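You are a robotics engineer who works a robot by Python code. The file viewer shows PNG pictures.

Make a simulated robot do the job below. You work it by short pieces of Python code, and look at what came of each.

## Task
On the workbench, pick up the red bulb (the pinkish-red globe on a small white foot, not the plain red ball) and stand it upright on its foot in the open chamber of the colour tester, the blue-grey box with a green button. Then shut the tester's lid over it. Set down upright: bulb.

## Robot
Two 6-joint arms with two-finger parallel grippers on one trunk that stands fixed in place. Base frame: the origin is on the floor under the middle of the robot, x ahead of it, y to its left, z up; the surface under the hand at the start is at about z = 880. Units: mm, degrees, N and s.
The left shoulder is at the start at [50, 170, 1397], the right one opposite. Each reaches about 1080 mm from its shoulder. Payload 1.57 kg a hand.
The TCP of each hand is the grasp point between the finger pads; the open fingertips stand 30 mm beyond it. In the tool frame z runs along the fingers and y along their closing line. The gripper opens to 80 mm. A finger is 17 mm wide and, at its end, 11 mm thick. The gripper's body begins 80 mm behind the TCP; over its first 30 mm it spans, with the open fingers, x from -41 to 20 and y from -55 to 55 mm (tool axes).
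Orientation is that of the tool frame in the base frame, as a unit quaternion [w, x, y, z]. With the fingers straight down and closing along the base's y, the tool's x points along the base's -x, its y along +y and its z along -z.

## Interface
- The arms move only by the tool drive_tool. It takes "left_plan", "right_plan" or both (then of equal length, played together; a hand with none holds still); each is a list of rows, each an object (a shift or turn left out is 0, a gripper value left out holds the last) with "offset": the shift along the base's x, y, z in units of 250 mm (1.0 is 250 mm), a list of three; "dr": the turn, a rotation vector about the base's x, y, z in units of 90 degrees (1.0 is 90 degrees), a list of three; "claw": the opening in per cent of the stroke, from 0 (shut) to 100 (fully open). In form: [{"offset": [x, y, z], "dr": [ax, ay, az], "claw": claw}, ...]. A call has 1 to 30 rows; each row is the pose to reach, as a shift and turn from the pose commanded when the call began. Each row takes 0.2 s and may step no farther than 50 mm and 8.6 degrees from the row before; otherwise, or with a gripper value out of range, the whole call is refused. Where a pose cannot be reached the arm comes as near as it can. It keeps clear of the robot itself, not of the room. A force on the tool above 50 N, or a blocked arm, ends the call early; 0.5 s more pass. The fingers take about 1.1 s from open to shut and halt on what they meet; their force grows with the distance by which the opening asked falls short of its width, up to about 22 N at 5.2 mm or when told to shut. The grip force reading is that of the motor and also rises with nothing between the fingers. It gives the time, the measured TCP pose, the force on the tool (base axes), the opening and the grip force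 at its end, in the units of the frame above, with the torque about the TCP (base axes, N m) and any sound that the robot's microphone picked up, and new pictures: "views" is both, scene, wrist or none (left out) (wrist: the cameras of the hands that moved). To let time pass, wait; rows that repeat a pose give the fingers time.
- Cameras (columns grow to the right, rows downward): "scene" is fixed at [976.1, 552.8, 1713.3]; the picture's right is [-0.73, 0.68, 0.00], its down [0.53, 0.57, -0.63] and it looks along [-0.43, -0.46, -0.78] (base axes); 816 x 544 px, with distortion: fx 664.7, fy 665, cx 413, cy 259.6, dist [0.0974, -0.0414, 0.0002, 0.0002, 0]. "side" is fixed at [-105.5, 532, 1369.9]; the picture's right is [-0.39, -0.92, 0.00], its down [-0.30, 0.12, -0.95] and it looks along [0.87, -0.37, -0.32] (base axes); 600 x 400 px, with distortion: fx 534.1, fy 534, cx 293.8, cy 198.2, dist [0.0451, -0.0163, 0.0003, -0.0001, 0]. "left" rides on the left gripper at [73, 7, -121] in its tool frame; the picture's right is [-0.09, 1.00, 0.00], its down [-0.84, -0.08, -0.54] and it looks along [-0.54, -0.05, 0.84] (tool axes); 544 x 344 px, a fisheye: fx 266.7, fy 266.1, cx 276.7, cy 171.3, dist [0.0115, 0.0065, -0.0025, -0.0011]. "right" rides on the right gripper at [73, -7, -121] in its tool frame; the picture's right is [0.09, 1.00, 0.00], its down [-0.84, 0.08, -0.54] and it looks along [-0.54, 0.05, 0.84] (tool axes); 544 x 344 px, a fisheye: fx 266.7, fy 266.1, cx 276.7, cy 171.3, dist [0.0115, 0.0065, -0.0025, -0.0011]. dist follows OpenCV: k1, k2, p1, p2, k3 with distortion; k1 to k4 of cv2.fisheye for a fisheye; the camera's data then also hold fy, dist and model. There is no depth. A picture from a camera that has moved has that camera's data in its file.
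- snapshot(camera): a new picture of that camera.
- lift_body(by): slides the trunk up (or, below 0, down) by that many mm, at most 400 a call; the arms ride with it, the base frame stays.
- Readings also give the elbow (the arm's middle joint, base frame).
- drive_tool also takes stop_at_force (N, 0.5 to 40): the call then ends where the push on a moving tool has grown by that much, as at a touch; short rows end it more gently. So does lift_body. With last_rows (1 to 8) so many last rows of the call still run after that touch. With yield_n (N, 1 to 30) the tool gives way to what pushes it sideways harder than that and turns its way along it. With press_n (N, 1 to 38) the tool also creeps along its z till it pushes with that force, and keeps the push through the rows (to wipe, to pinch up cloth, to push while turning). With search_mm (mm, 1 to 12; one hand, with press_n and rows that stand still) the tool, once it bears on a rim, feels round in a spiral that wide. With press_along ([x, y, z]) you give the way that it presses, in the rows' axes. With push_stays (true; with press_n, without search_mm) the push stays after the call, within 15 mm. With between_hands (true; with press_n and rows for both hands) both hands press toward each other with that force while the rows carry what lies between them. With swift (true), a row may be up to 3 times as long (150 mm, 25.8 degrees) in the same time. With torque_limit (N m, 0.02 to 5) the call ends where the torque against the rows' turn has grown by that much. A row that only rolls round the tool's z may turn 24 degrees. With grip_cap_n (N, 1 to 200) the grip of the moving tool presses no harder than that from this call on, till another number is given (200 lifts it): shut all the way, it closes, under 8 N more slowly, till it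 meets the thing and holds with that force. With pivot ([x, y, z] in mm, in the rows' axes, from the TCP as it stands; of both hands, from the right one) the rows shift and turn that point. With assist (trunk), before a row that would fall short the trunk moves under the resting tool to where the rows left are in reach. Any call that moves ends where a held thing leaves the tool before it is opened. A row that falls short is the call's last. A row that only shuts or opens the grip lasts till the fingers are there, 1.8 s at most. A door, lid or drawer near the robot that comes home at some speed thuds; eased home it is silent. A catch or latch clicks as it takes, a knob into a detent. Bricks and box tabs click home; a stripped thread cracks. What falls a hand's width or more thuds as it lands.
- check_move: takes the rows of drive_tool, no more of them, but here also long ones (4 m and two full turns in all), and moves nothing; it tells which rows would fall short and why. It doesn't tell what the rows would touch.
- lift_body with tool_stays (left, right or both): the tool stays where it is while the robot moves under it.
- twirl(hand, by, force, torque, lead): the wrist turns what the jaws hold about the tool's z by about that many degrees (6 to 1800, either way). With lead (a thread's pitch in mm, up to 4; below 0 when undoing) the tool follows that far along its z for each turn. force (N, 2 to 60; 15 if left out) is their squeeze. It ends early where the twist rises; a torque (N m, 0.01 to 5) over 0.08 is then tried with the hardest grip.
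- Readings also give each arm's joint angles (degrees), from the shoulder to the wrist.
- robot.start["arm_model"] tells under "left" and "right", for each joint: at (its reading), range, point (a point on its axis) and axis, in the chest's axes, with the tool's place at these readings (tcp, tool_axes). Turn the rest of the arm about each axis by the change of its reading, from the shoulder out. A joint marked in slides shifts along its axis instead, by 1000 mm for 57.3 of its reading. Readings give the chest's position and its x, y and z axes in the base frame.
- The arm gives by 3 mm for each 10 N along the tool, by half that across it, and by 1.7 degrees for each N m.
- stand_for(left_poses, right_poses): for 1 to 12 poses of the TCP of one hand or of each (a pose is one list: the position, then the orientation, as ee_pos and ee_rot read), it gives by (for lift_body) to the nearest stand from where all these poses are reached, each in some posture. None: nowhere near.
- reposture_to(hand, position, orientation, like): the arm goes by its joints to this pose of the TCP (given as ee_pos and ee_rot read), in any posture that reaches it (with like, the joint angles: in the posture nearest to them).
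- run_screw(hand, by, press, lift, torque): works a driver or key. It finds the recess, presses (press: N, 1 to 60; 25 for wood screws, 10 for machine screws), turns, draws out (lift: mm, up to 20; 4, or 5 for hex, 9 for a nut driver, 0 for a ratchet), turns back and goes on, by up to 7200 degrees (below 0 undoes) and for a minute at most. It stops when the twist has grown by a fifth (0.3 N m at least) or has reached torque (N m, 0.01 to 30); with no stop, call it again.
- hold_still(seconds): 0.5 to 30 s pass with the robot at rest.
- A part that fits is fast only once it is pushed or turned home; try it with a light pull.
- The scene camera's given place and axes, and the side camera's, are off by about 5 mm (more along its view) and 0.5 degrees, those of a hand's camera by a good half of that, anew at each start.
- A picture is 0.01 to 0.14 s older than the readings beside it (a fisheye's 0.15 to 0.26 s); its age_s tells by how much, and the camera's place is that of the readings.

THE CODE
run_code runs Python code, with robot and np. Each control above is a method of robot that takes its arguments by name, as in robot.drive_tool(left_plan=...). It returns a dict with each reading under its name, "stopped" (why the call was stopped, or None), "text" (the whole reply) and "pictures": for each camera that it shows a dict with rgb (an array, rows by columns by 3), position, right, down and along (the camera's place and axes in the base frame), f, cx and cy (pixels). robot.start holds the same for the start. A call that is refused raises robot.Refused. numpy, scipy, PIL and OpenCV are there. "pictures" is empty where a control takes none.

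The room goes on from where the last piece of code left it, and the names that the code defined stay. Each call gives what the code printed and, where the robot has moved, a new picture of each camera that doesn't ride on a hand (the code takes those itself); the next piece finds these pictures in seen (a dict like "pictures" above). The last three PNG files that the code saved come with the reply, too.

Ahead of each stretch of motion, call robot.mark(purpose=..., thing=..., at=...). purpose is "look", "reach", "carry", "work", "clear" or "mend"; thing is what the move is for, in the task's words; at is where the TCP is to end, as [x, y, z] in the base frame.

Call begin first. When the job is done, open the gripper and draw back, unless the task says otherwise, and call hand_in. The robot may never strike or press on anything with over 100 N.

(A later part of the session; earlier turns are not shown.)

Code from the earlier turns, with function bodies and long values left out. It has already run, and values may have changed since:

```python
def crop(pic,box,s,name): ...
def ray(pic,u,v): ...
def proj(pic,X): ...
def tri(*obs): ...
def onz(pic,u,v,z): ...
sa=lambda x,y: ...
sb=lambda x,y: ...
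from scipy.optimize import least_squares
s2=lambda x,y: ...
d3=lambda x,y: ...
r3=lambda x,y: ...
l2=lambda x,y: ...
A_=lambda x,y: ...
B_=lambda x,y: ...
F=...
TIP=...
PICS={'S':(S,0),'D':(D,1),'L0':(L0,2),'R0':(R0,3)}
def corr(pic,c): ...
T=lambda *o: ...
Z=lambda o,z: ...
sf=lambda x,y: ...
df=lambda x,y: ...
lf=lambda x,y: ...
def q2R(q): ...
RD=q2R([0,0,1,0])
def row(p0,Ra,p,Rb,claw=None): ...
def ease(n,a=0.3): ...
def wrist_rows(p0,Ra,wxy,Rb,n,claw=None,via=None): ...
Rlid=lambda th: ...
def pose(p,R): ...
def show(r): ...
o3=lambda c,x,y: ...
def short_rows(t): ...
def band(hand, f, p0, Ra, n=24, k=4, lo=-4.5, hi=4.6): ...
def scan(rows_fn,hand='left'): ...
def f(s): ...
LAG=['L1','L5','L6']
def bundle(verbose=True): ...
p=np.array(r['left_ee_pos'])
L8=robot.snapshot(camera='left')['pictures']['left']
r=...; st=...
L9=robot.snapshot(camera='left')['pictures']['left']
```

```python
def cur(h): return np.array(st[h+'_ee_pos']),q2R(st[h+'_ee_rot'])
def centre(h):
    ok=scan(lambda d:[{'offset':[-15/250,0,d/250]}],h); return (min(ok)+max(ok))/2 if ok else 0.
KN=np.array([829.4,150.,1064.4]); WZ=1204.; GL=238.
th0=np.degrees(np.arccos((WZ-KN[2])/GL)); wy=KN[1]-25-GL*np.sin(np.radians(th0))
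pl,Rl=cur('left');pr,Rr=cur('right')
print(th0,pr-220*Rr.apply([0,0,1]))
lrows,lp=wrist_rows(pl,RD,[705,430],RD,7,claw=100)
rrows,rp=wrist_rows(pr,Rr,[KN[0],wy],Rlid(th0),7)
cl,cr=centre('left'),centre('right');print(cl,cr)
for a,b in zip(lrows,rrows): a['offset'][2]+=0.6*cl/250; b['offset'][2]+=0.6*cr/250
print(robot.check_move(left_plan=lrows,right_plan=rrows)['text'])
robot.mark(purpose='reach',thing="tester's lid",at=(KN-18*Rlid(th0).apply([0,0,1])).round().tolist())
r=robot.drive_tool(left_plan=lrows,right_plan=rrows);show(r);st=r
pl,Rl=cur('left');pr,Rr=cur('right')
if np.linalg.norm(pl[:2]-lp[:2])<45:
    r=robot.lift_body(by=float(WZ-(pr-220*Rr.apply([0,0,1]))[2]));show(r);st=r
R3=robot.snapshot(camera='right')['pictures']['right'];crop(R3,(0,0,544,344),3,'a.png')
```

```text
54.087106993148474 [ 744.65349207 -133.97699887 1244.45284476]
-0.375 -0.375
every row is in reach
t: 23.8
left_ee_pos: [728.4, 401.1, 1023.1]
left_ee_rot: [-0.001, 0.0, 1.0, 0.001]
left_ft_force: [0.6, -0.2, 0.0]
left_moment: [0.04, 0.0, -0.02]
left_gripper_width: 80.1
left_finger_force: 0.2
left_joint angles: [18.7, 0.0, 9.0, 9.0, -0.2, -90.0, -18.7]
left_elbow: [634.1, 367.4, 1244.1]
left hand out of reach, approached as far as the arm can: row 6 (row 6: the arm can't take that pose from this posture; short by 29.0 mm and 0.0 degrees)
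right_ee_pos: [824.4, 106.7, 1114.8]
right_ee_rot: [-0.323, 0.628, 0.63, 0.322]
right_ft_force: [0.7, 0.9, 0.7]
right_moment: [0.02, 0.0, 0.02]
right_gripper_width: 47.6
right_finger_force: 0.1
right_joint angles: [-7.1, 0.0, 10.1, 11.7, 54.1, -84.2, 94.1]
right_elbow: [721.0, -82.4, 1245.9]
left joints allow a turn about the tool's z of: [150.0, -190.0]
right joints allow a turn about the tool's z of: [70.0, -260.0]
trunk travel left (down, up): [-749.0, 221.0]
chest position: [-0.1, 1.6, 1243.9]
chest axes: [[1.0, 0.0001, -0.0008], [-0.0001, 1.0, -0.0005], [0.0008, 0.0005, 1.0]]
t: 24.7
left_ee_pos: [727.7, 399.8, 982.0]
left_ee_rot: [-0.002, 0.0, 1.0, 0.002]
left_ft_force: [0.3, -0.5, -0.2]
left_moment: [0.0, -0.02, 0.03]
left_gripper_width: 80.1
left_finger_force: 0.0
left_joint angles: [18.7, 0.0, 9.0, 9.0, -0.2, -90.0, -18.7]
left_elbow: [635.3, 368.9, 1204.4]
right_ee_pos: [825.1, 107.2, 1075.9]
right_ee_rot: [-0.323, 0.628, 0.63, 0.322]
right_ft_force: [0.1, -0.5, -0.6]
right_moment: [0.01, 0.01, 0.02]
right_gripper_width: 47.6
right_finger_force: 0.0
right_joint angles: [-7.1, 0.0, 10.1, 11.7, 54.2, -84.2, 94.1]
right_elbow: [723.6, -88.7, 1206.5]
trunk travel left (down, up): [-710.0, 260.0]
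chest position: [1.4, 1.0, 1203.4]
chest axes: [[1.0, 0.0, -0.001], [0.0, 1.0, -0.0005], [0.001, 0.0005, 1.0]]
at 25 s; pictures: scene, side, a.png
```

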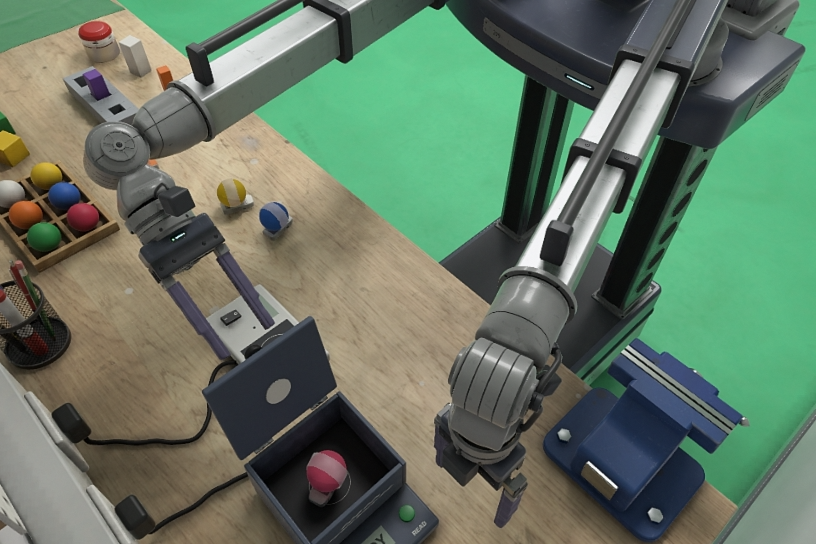

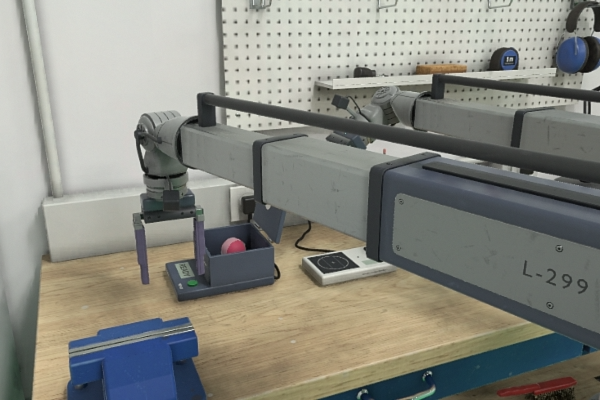

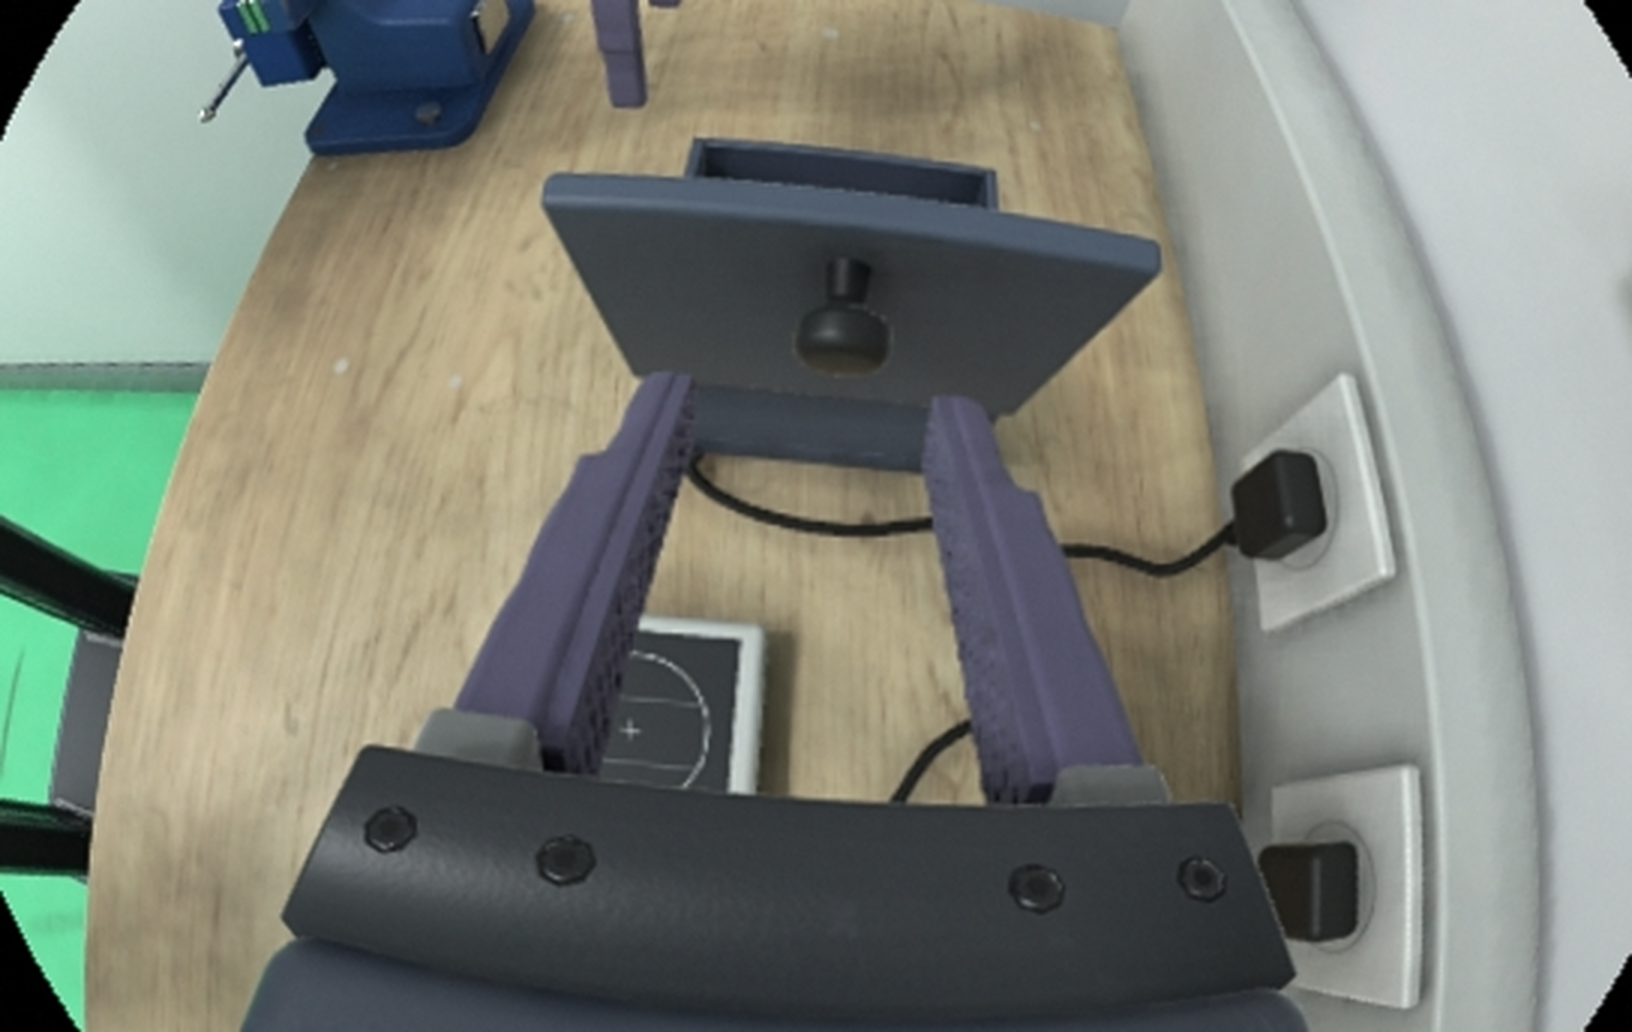

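```python
PICS['R3']=(R3,3);PICS['L8']=(L8,2)
for n,p in {'spotA':(341,367),'spotB':(455,382),'spotF':(830,34),'cross':(630,730),'knob':(842,339),'lidTN':(545,190),'lidTF':(1159,256),'rimFN':(694,139),'rimFF':(996,172)}.items(): F[n].append(o3('R3',*p))
F['stem']=[o3('R2',1114,243),o3('R3',849,270)]
for n,p in {'disc':(226,905),'rimHN':(361,181),'rimFN':(1266,94)}.items(): F[n].append(o3('L8',*p))
F['hinge']=[A_(560,450),B_(522,397),o3('L8',381,380)]
C,X,cams=bundle()
pr,Rr=cur('right')
for sx in (8,-8):
  for sy in (-23.8,23.8): print(sx,sy,(proj(cams['R3'],pr+Rr.apply([sx,sy,30]))[0]+.5)*3)
print('wrist',pr-220*Rr.apply([0,0,1]),'G',pr+18*Rr.apply([0,0,1]))
H=np.array([201.3,964.3])
def arc(a,K,wz):
    c,s=np.cos(np.radians(-a)),np.sin(np.radians(-a)); y,z=H+np.array([[c,-s],[s,c]])@(K[1:]-H)
    th=np.degrees(np.arccos((wz-z)/GL)); R=Rlid(th)
    return np.array([K[0]+0.009*(y-K[1]),y,z])-(GL-220)*R.apply([0,0,1]),R
wz=(pr-220*Rr.apply([0,0,1]))[2]
print(robot.check_move(right_plan=[row(pr,Rr,*arc(a,X['knob'],wz)) for a in np.linspace(0,107,16)])['text'])
```

```text
[[ 2.84 -5.74  2.61 -0.09  0.67  0.01]
 [ 0.55 -0.11  2.73 -0.01  0.28 -0.21]
 [-1.23 -1.84  1.44 -0.12  0.03 -0.04]
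 [ 1.77 -2.72 -4.79 -0.34  0.08 -0.14]] table 878.9070695355193 lag [  2.4   1.8  -4.4  -1.4 -14.7  -1.5]
spotA [574.7 242.4 879. ] 0.8
spotB [646.9 235.8 878.9] 0.8
spotC [ 862.6 -185.2  878.9] 0.4
spotD [ 782.8 -337.7  878.9] 0.5
spotF [818.  541.1 878.9] 2.3
spotG [501.9 395.9 878.9] 0.3
green [ 756.2 -182.2  914.4] 0.9
blue [ 626.4 -131.7  914.7] 0.3
yellow [ 645.5 -222.3  914.9] 0.6
red [507.3 164.3 915.5] 0.2
redball [ 845.2 -340.9  908.6] 0.8
button [786.8 355.4 903.9] 0.2
rimHN [761.2 204.6 961.3] 1.2
rimFN [761.8 327.6 961.2] 3.0
rimHF [898.8 202.8 960.1] 0.4
rimFF [899.8 324.  957.4] 0.8
lidTN [ 760.7  169.9 1086.6] 4.3
lidTF [ 896.3  167.1 1087.6] 2.3
lidBN [761.4 200.2 968.3] 1.5
disc [ 829.6  187.9 1029. ] 0.7
led [769.3  16.2 903.6] 0.2
cross [765.7  75.8 903.8] 0.9
lcd [739.1  -5.4 903.3] 0.3
basec [763.3 386.1 898.3] 0.1
knob [ 828.2  148.9 1064.7] 3.1
stem [ 828.3  164.8 1069.4] 2.1
hinge [789.9 201.2 965.6] 0.9
8 -23.8 [711.27910532 376.91439778]
8 23.8 [937.22242999 395.95680815]
-8 -23.8 [709.61213152 443.96990753]
-8 23.8 [925.82724152 461.46242135]
wrist [ 825.66095435  -71.43534064 1204.30989215] G [ 825.05410373  121.81561878 1065.3937361 ]
every row is in reach
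at 25 s; pictures: scene, side
```

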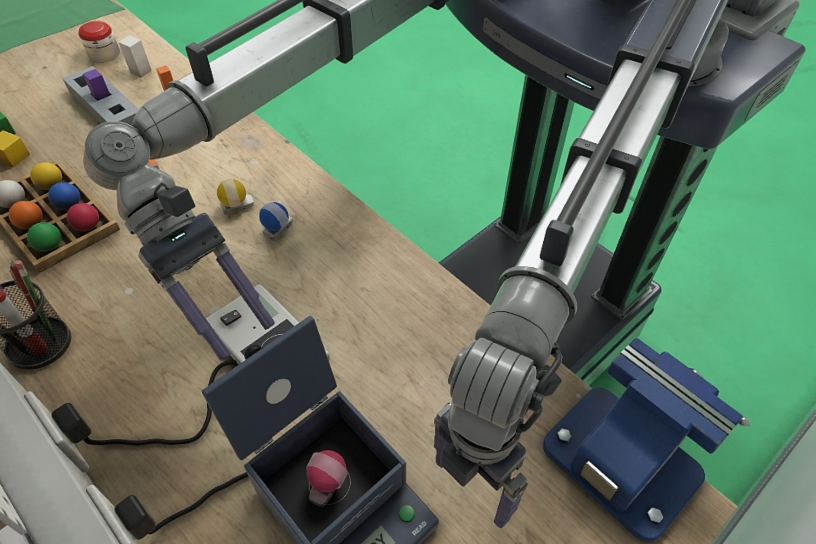

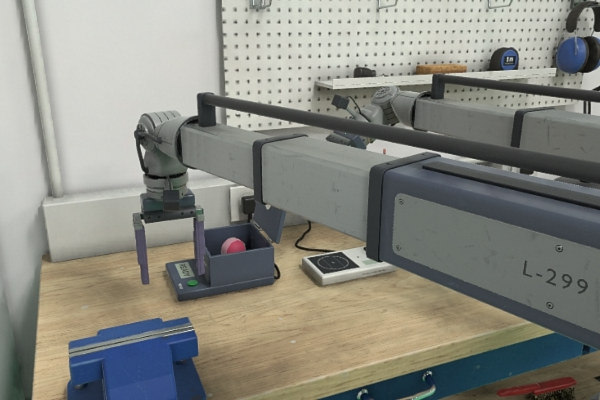

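```python
KN=np.array([830.,149.7,1064.5])
pg,Rg=arc(0,KN,wz);cr=centre('right');print(pg,cr)
rows=[row(pr,Rr,pr+(pg-pr)*s*[1,1,0]+[0,0,0.5*cr],Rr) for s in (0.25,0.7,1)]
robot.mark(purpose='reach',thing="tester's lid",at=pg.round().tolist())
r=robot.drive_tool(right_plan=rows,views='wrist');show(r);st=r
R4=r['pictures']['right'];crop(R4,(140,20,420,220),5,'a.png')
pr,Rr=cur('right');print('G',pr+18*Rr.apply([0,0,1]))
```

```text
[ 830.          135.13313555 1075.07385739] -0.375
t: 26.4
left_ee_pos: [728.0, 400.6, 983.8]
left_ee_rot: [-0.002, 0.0, 1.0, 0.002]
left_ft_force: [-0.2, -0.2, -0.4]
left_moment: [0.04, -0.01, -0.01]
left_gripper_width: 80.1
left_finger_force: 0.0
left_joint angles: [18.7, 0.0, 9.0, 9.0, -0.2, -90.0, -18.7]
left_elbow: [629.1, 366.5, 1204.3]
right_ee_pos: [829.5, 132.9, 1074.5]
right_ee_rot: [-0.323, 0.629, 0.63, 0.322]
right_ft_force: [0.6, 0.2, -0.1]
right_moment: [0.0, -0.01, -0.02]
right_gripper_width: 47.6
right_finger_force: 0.0
right_joint angles: [-9.1, 0.0, 10.3, 11.9, 53.9, -82.7, 95.2]
right_elbow: [728.6, -61.5, 1204.8]
right joints allow a turn about the tool's z of: [70.0, -260.0]
trunk travel left (down, up): [-710.0, 260.0]
chest position: [1.0, 0.6, 1203.3]
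chest axes: [[1.0, 0.0, -0.0009], [0.0, 1.0, -0.0005], [0.0009, 0.0005, 1.0]]
G [ 829.46574698  147.50887868 1063.98432169]
at 26 s; pictures: scene, side, a.png
```

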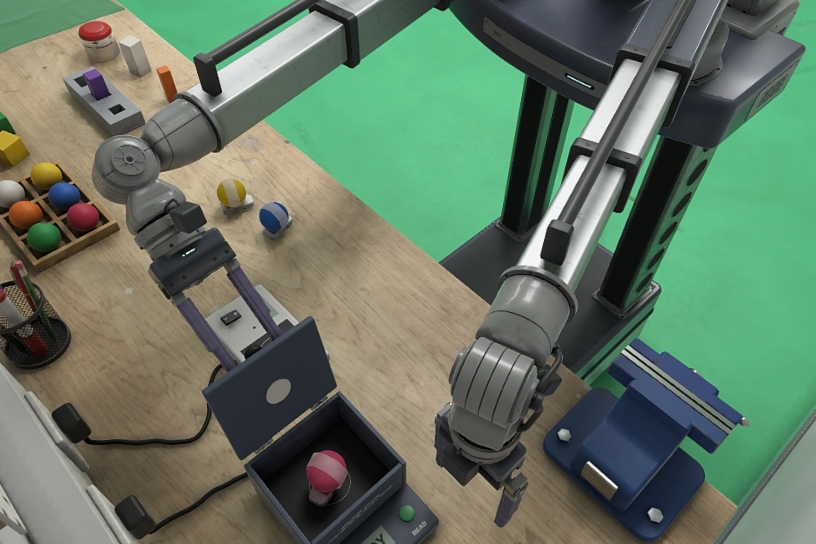

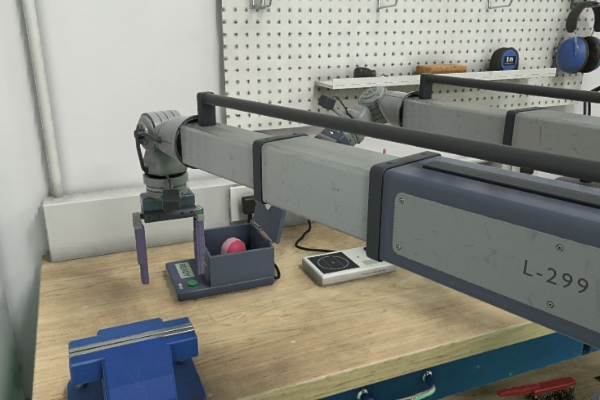

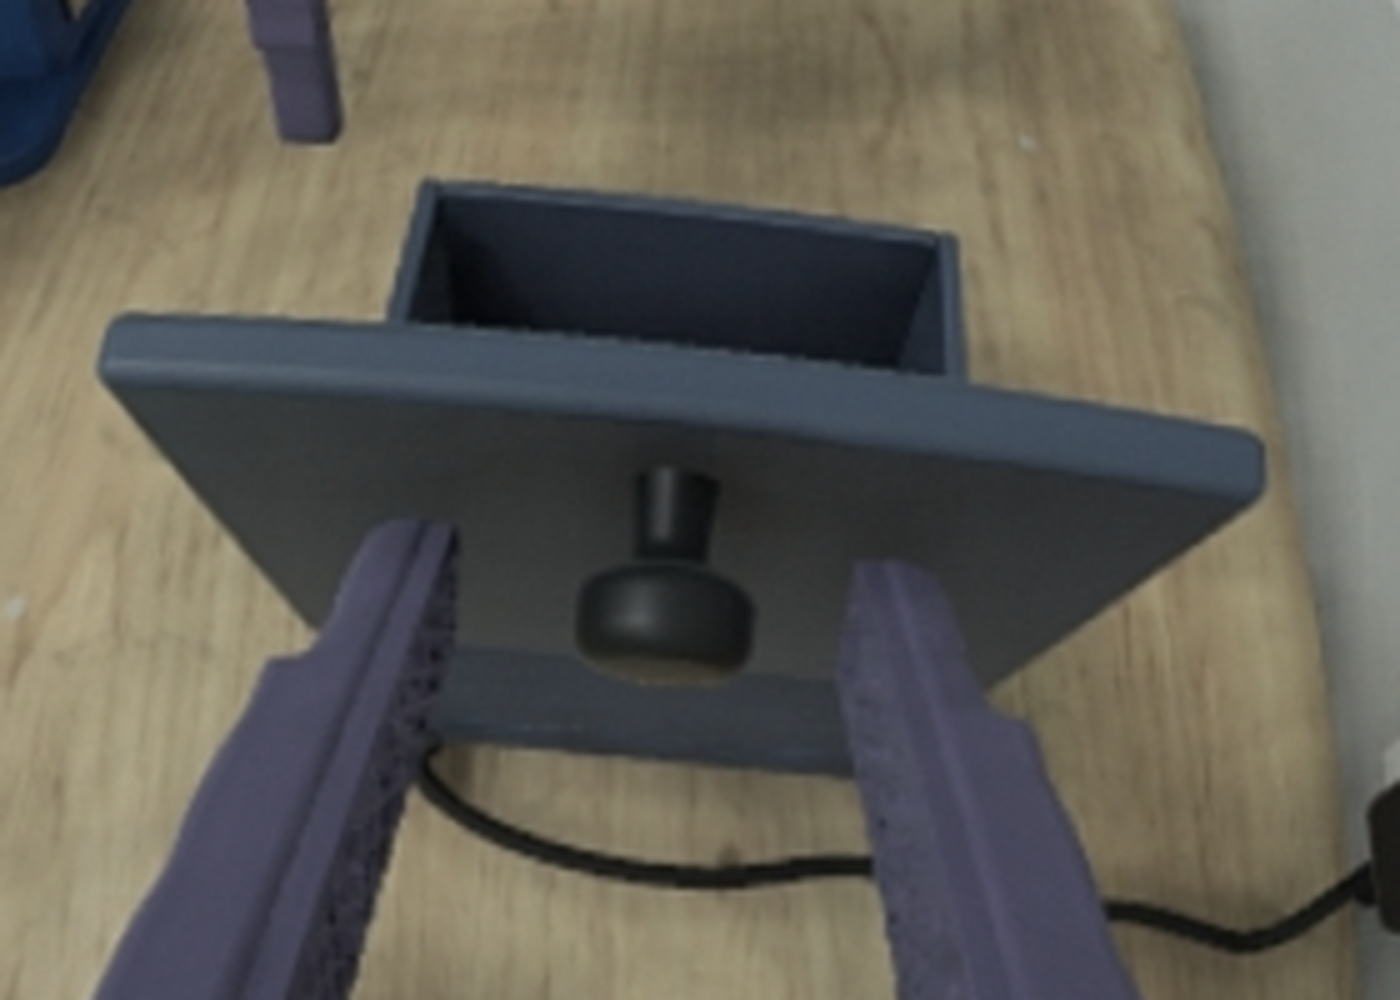

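```python
cr=centre('right')
o=[1.7/250,1.5/250,0.5*cr/250]
r=robot.drive_tool(right_plan=[{'offset':o,'claw':45},{'offset':o,'claw':0}],grip_cap_n=6,views='wrist');show(r);st=r
R5=r['pictures']['right'];crop(R5,(140,20,420,220),5,'a.png')
pr,Rr=cur('right');print('G',pr+18*Rr.apply([0,0,1]))
```

```text
t: 29.2
left_ee_pos: [728.0, 400.6, 983.7]
left_ee_rot: [-0.001, 0.0, 1.0, 0.002]
left_ft_force: [-0.1, 0.0, 0.6]
left_moment: [-0.01, 0.0, -0.01]
left_gripper_width: 80.1
left_finger_force: 0.1
left_joint angles: [18.7, 0.0, 9.0, 9.0, -0.2, -90.0, -18.7]
left_elbow: [629.1, 366.5, 1204.3]
right_ee_pos: [831.6, 134.7, 1074.6]
right_ee_rot: [-0.324, 0.629, 0.63, 0.321]
right_ft_force: [-1.1, 0.9, -0.1]
right_moment: [-0.04, -0.01, 0.01]
right_gripper_width: 21.5
right_finger_force: 5.6
right_joint angles: [-9.1, 0.0, 10.4, 12.0, 54.0, -82.8, 95.4]
right_elbow: [730.9, -58.9, 1207.4]
right joints allow a turn about the tool's z of: [70.0, -260.0]
trunk travel left (down, up): [-710.0, 260.0]
chest position: [1.0, 0.7, 1203.3]
chest axes: [[1.0, 0.0, -0.0009], [0.0, 1.0, -0.0006], [0.0009, 0.0006, 1.0]]
G [ 831.52044839  149.3087843  1064.08443568]
at 29 s; pictures: scene, side, a.png
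```

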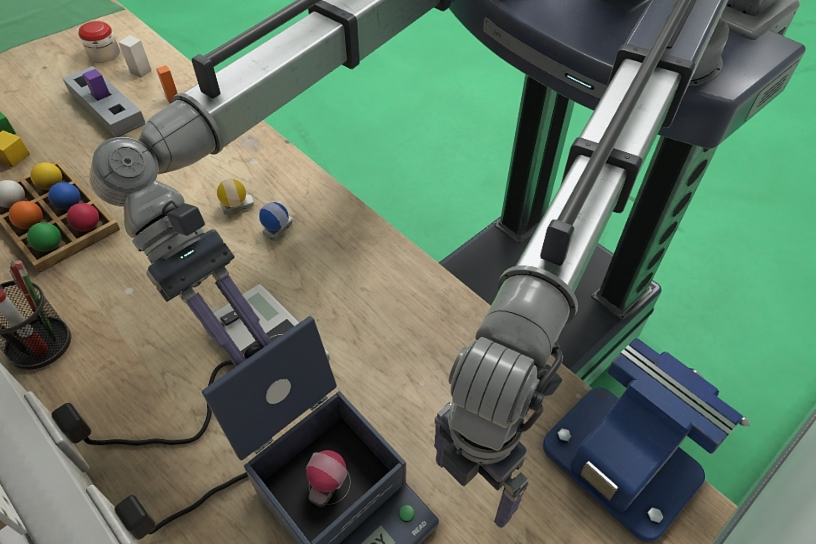

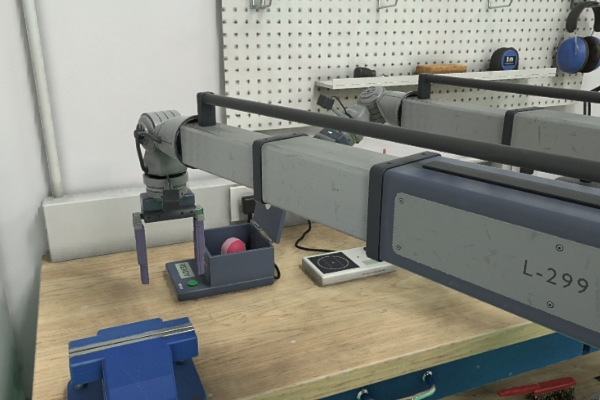

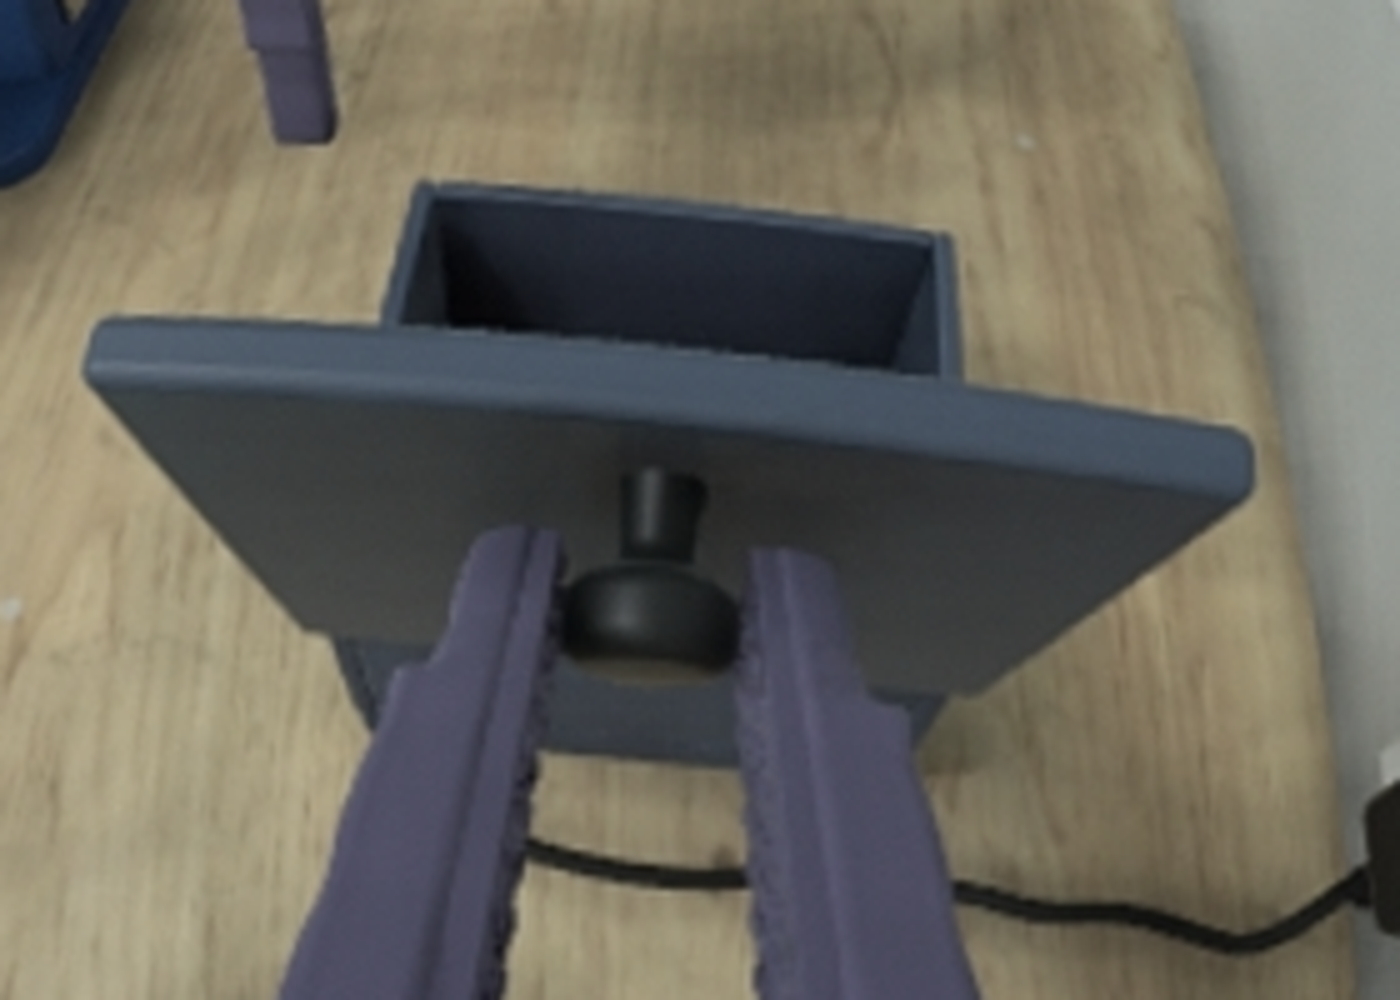

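```python
GL=239.5
K=pr+(GL-220)*Rr.apply([0,0,1]); H=K[1:]-np.array([-51.6,100.2]); wz=(pr-220*Rr.apply([0,0,1]))[2]
print(K,H,wz)
cr=centre('right');print(cr)
def arc_rows(angs,cr):
    rows=[]
    for a in angs:
        p,R=arc(a,K,wz); rows.append(row(pr,Rr,p+[0,0,0.5*cr],R))
    return rows
rows=arc_rows(93*ease(14,0.25),cr)
t=robot.check_move(right_plan=rows)['text'];print(t)
robot.mark(purpose='work',thing="tester's lid",at=arc(105,K,wz)[0].round().tolist())
r=robot.drive_tool(right_plan=rows,views='wrist');show(r);st=r
R6=r['pictures']['right'];crop(R6,(100,20,460,290),4,'a.png')
pr,Rr=cur('right');G=pr+(GL-220)*Rr.apply([0,0,1]);v=G[1:]-H
a_now=np.degrees(np.arctan2(100.2,-51.6)-np.arctan2(v[1],v[0]));print('G',G,np.linalg.norm(v),a_now)
```

```text
[ 831.51381909  150.52618299 1063.20813866] [202.12618299 963.00813866] 1203.1235638513708
-1.5
every row is in reach
t: 32.3
left_ee_pos: [728.1, 400.7, 983.6]
left_ee_rot: [-0.002, 0.0, 1.0, 0.002]
left_ft_force: [-0.2, -0.2, 0.7]
left_moment: [-0.03, 0.03, 0.01]
left_gripper_width: 80.1
left_finger_force: 0.0
left_joint angles: [18.7, 0.0, 9.0, 9.0, -0.2, -90.0, -18.7]
left_elbow: [629.1, 366.5, 1204.3]
right_ee_pos: [833.5, 290.7, 1026.6]
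right_ee_rot: [-0.215, 0.673, 0.672, 0.221]
right_ft_force: [1.6, -2.7, -1.4]
right_moment: [-0.07, 0.02, 0.0]
right_gripper_width: 21.5
right_finger_force: 5.1
right_joint angles: [-23.0, 0.0, 12.1, 13.6, 33.7, -76.2, 108.9]
right_elbow: [737.4, 121.9, 1204.1]
right joints allow a turn about the tool's z of: [60.0, -280.0]
trunk travel left (down, up): [-710.0, 260.0]
chest position: [1.2, 0.8, 1203.3]
chest axes: [[1.0, 0.0, -0.001], [0.0, 1.0, -0.0006], [0.001, 0.0006, 1.0]]
G [ 833.66593686  302.13988919 1010.80913555] 110.8497935586011 91.70190233862596
at 32 s; pictures: scene, side, a.png
```

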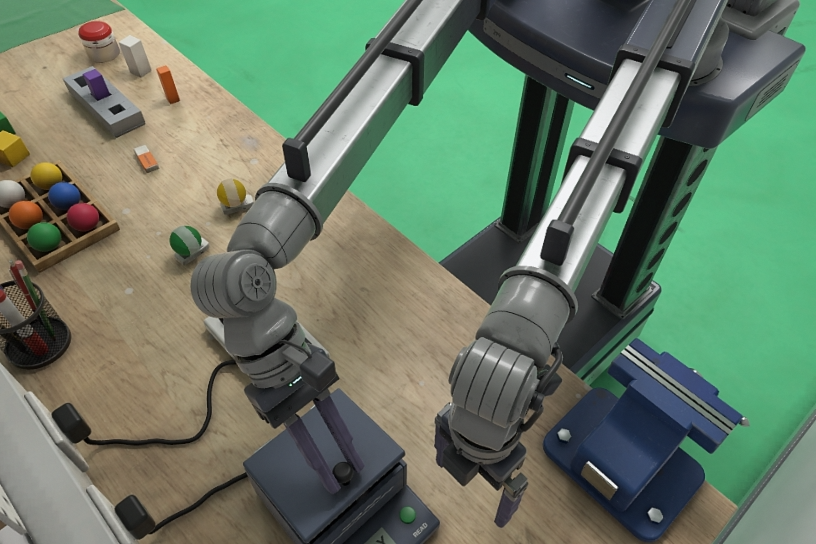

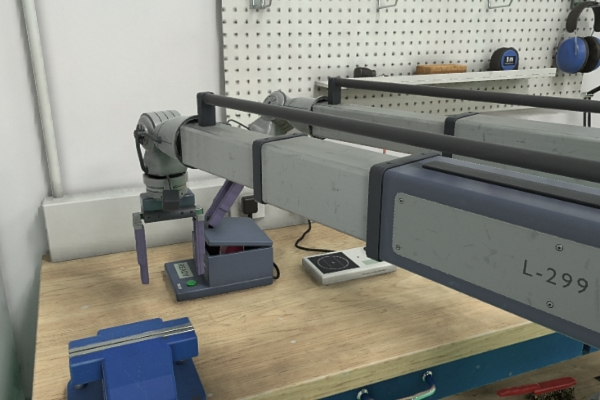

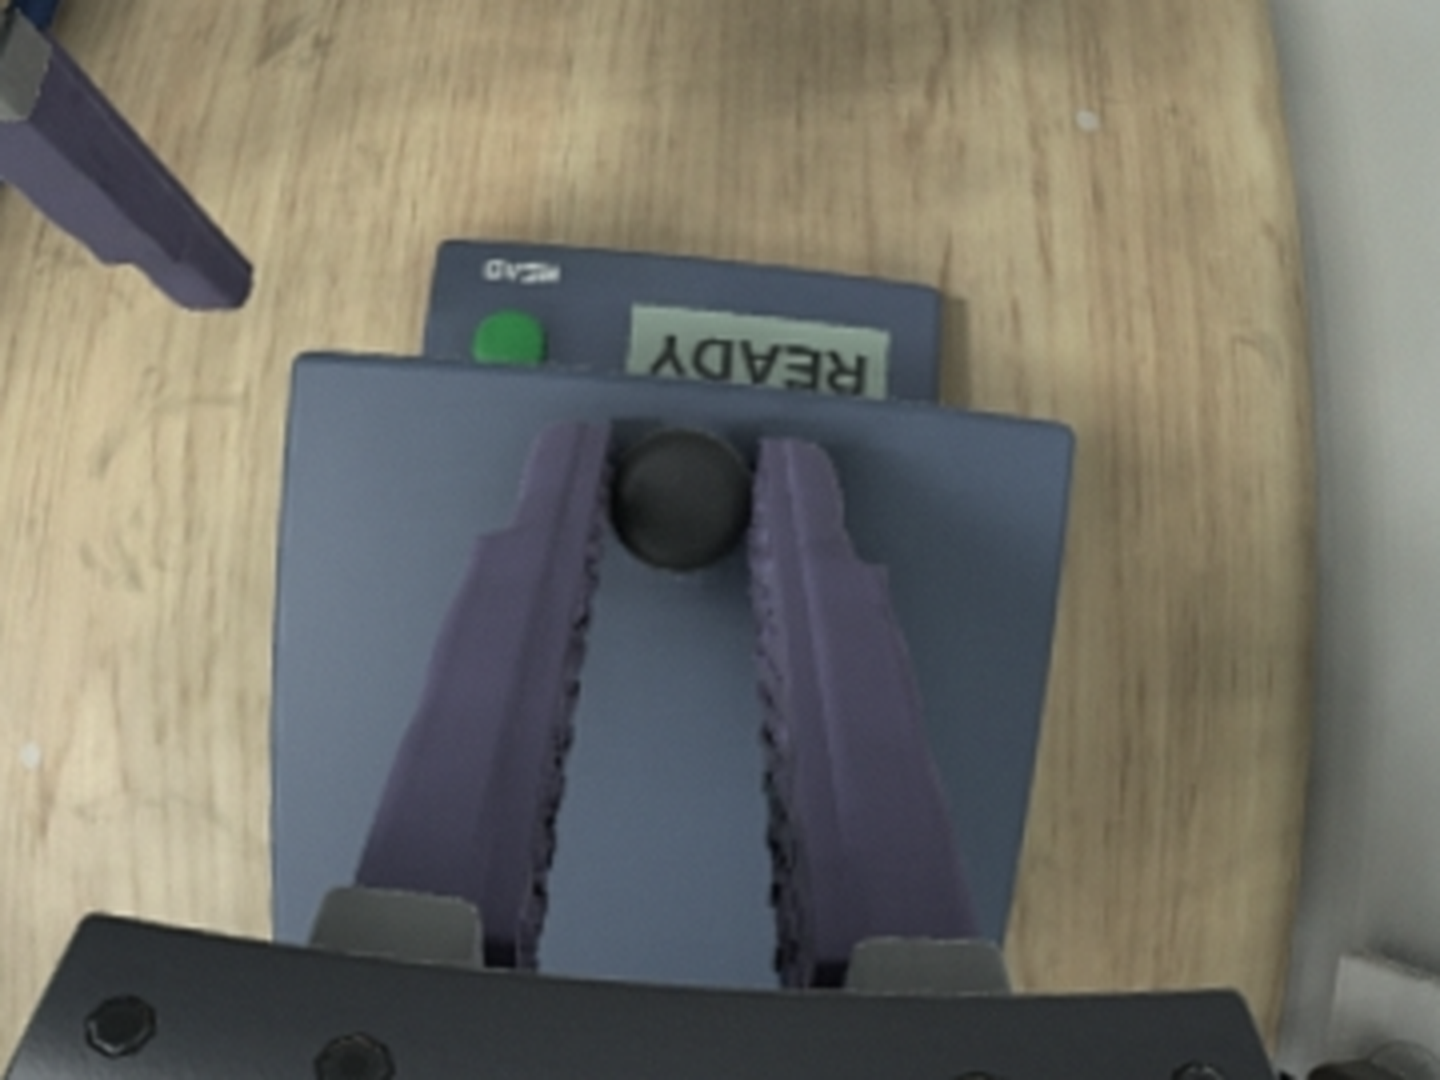

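```python
pc,Rc=arc(93,K,wz);cr=centre('right');print(cr)
rows=[]
for a in (96,99,102,104.5,107):
    p,R=arc(a,K,wz); rows.append(row(pc,Rc,p+[0,-0.8,0.5*cr],R))
print(robot.check_move(right_plan=rows)['text'])
r=robot.drive_tool(right_plan=rows,stop_at_force=4,views='wrist');show(r);st=r
R7=r['pictures']['right'];crop(R7,(100,20,460,290),4,'a.png')
pr,Rr=cur('right');G=pr+(GL-220)*Rr.apply([0,0,1]);v=G[1:]-H
a_now=np.degrees(np.arctan2(100.2,-51.6)-np.arctan2(v[1],v[0]));print('G',G,np.linalg.norm(v),a_now)
crop(robot.snapshot(camera='side')['pictures']['side'],(150,190,310,310),7,'b.png')
crop(robot.snapshot(camera='scene')['pictures']['scene'],(220,370,450,544),5,'c.png')
```

```text
-0.375
every row is in reach
t: 33.9
left_ee_pos: [726.9, 400.3, 982.7]
left_ee_rot: [-0.002, 0.0, 1.0, 0.001]
left_ft_force: [-0.8, 0.1, -0.7]
left_moment: [-0.03, 0.02, 0.0]
left_gripper_width: 80.1
left_finger_force: 0.0
left_joint angles: [18.7, 0.0, 9.0, 9.0, -0.2, -90.0, -18.7]
left_elbow: [629.1, 366.5, 1204.3]
right_ee_pos: [833.6, 300.4, 1009.8]
right_ee_rot: [-0.171, 0.686, 0.685, 0.177]
right_ft_force: [1.3, -0.5, -1.5]
right_moment: [0.02, -0.07, 0.0]
right_gripper_width: 21.5
right_finger_force: 6.2
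right_joint angles: [-25.0, 0.0, 12.9, 13.5, 25.9, -77.9, 112.3]
right_elbow: [740.6, 153.0, 1204.6]
right joints allow a turn about the tool's z of: [60.0, -280.0]
trunk travel left (down, up): [-710.0, 260.0]
chest position: [0.6, 0.7, 1204.6]
chest axes: [[1.0, 0.0002, -0.0011], [-0.0002, 1.0, -0.0009], [0.0011, 0.0009, 1.0]]
heard: click
stopped in row 5 (right hand): the force on the tool changed by as much as was asked; the commanded pose now lies on the row's line, as far along as the tool got
G [833.76712765 309.69985276 992.66130673] 111.5858629213383 101.83600167640252
at 34 s; pictures: scene, side, a.png, b.png, c.png
```

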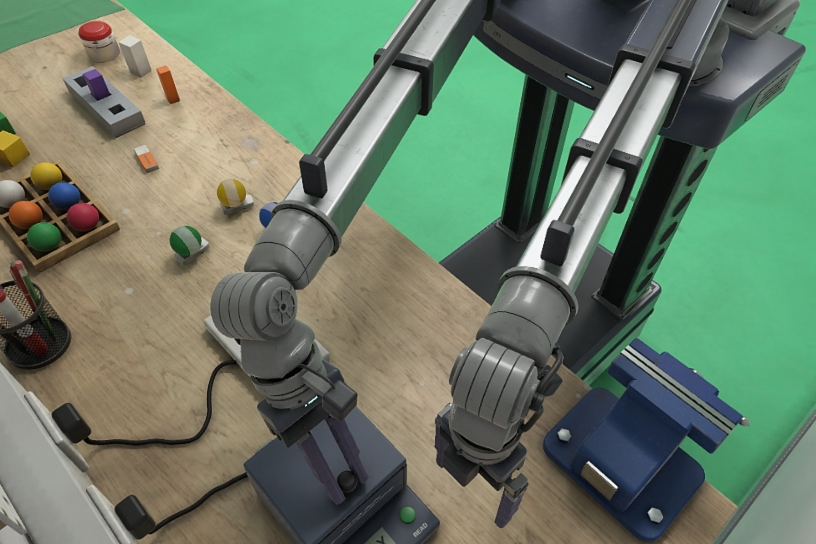

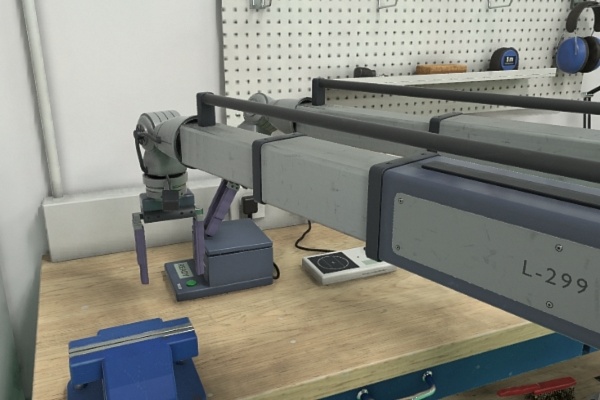

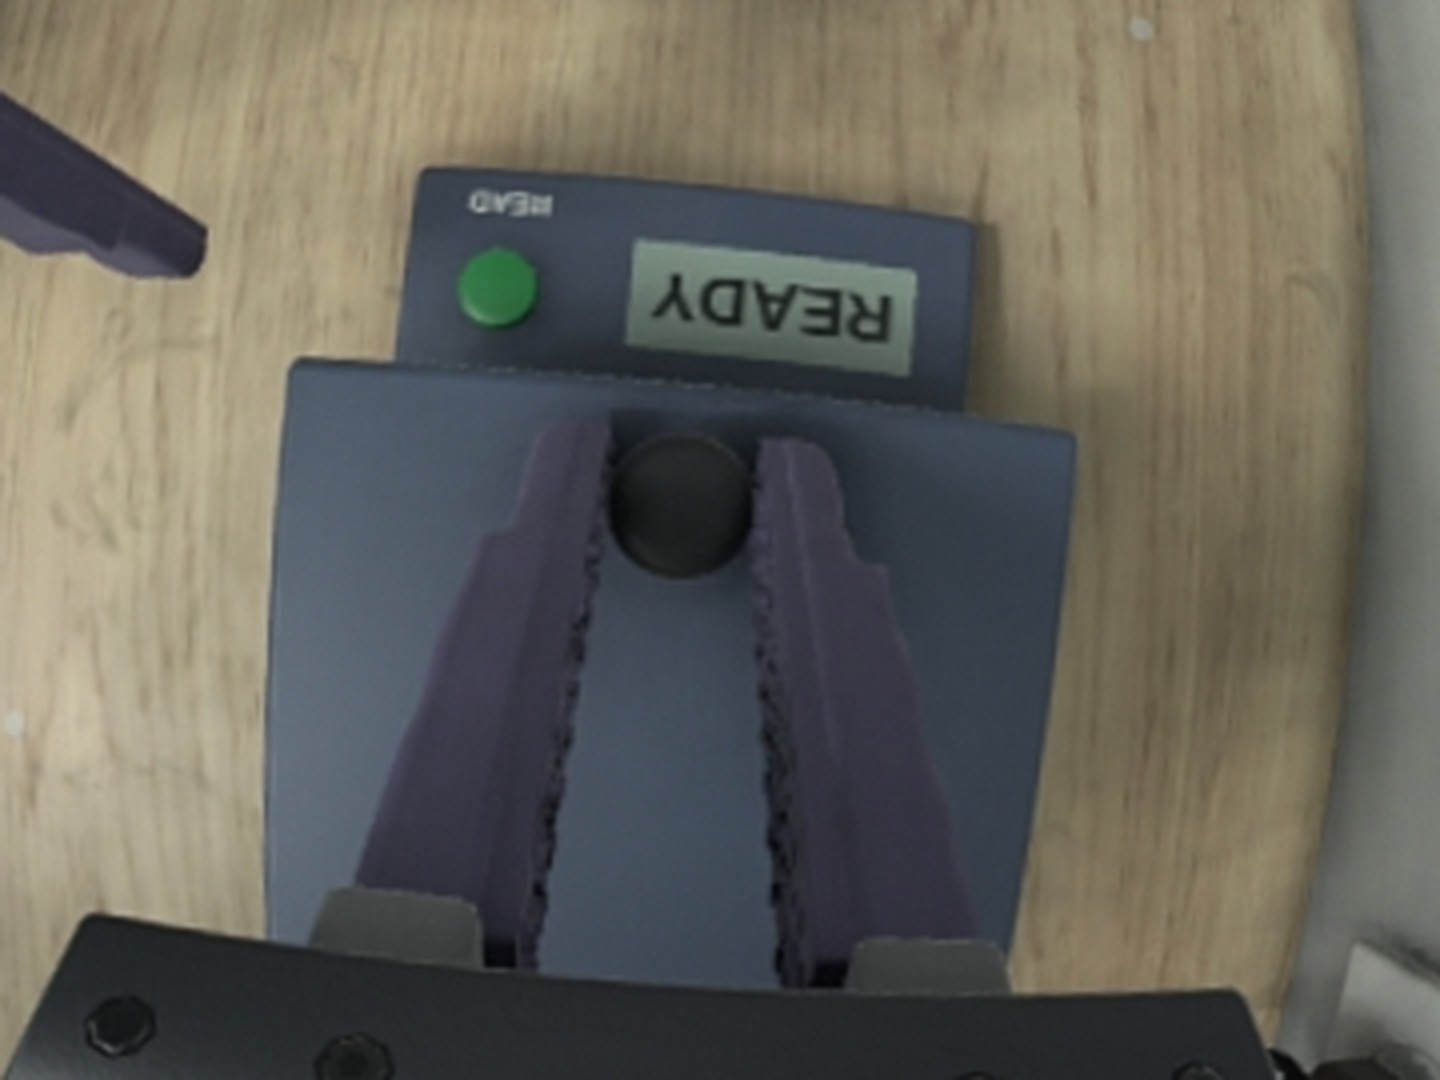

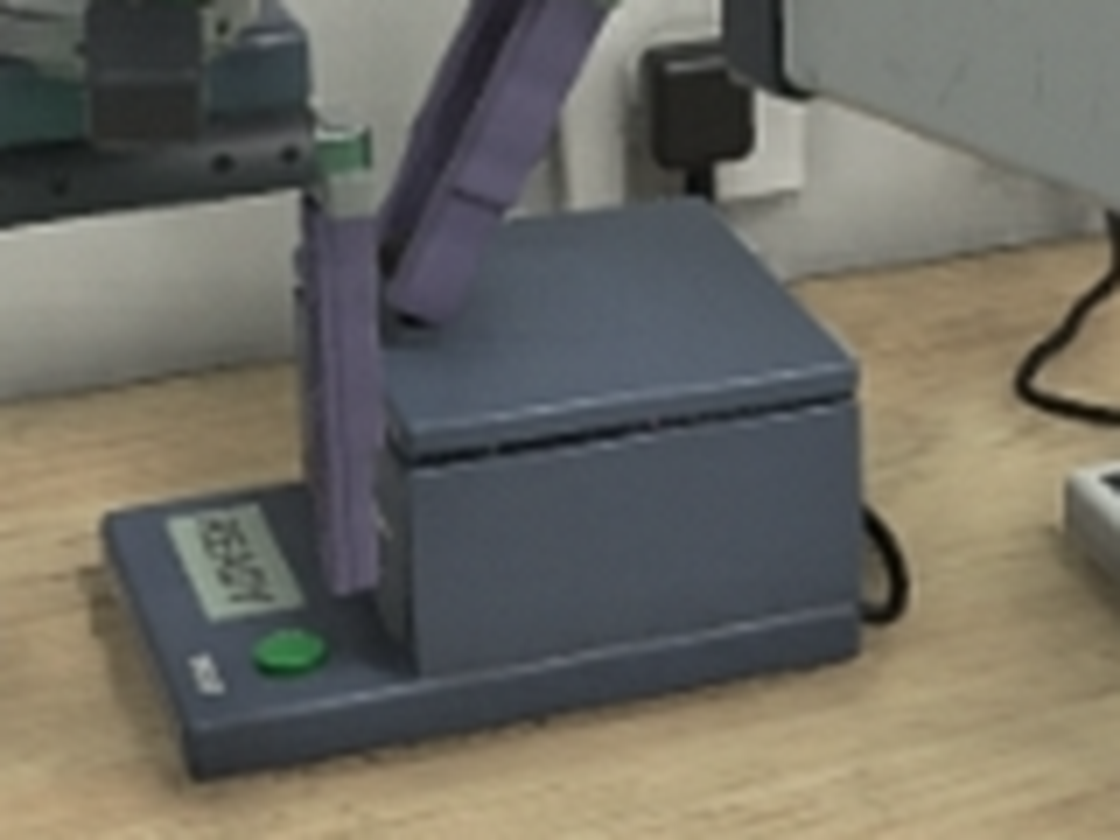

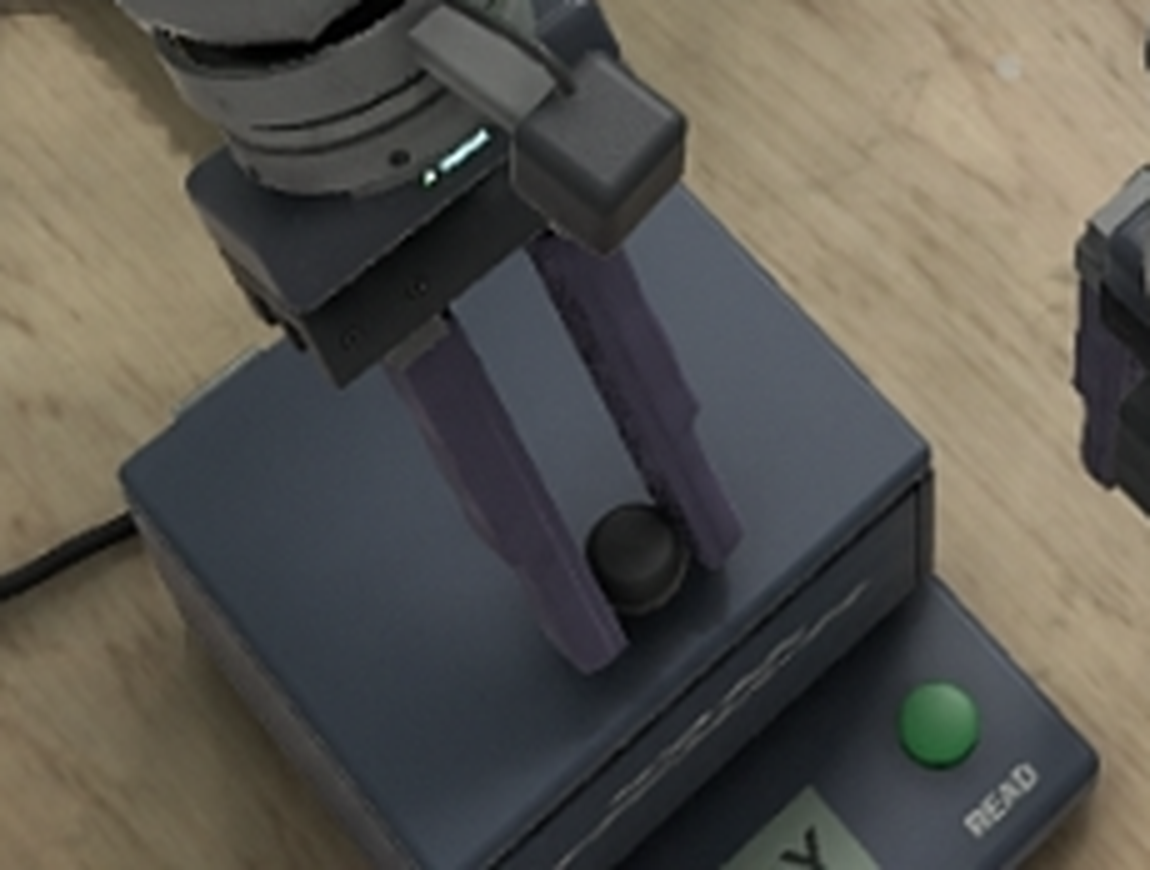

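```python
robot.mark(purpose='clear',thing="tester's lid",at=[834,300,1140])
r=robot.drive_tool(right_plan=[{'claw':100}]);show(r);st=r
D2=robot.snapshot(camera='side')['pictures']['side'];S2=robot.snapshot(camera='scene')['pictures']['scene']
crop(D2,(150,190,310,310),7,'b.png')
crop(S2,(220,370,450,544),5,'c.png')
```

```text
t: 35.0
left_ee_pos: [726.8, 400.0, 982.9]
left_ee_rot: [-0.002, 0.0, 1.0, 0.001]
left_ft_force: [-0.1, -1.1, -0.2]
left_mean force: [-0.16, -0.02, -0.1]
left_moment: [-0.03, -0.02, -0.01]
left_gripper_width: 80.1
left_finger_force: 0.1
left_joint angles: [18.7, 0.0, 9.0, 9.0, -0.2, -90.0, -18.7]
left_elbow: [631.7, 369.5, 1203.9]
right_ee_pos: [833.4, 300.1, 1010.0]
right_ee_rot: [-0.171, 0.687, 0.685, 0.176]
right_ft_force: [0.2, -0.1, 0.1]
right_mean force: [-0.33, -0.52, -0.46]
right_moment: [0.0, 0.0, 0.01]
right_gripper_width: 80.2
right_finger_force: 0.0
right_joint angles: [-25.0, 0.0, 12.9, 13.5, 25.9, -78.0, 112.4]
right_elbow: [740.6, 153.0, 1204.6]
right joints allow a turn about the tool's z of: [60.0, -280.0]
trunk travel left (down, up): [-710.0, 260.0]
chest position: [0.4, 0.6, 1204.6]
chest axes: [[1.0, 0.0, -0.0009], [0.0, 1.0, -0.0009], [0.0009, 0.0009, 1.0]]
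at 35 s; pictures: scene, side, b.png, c.png
```

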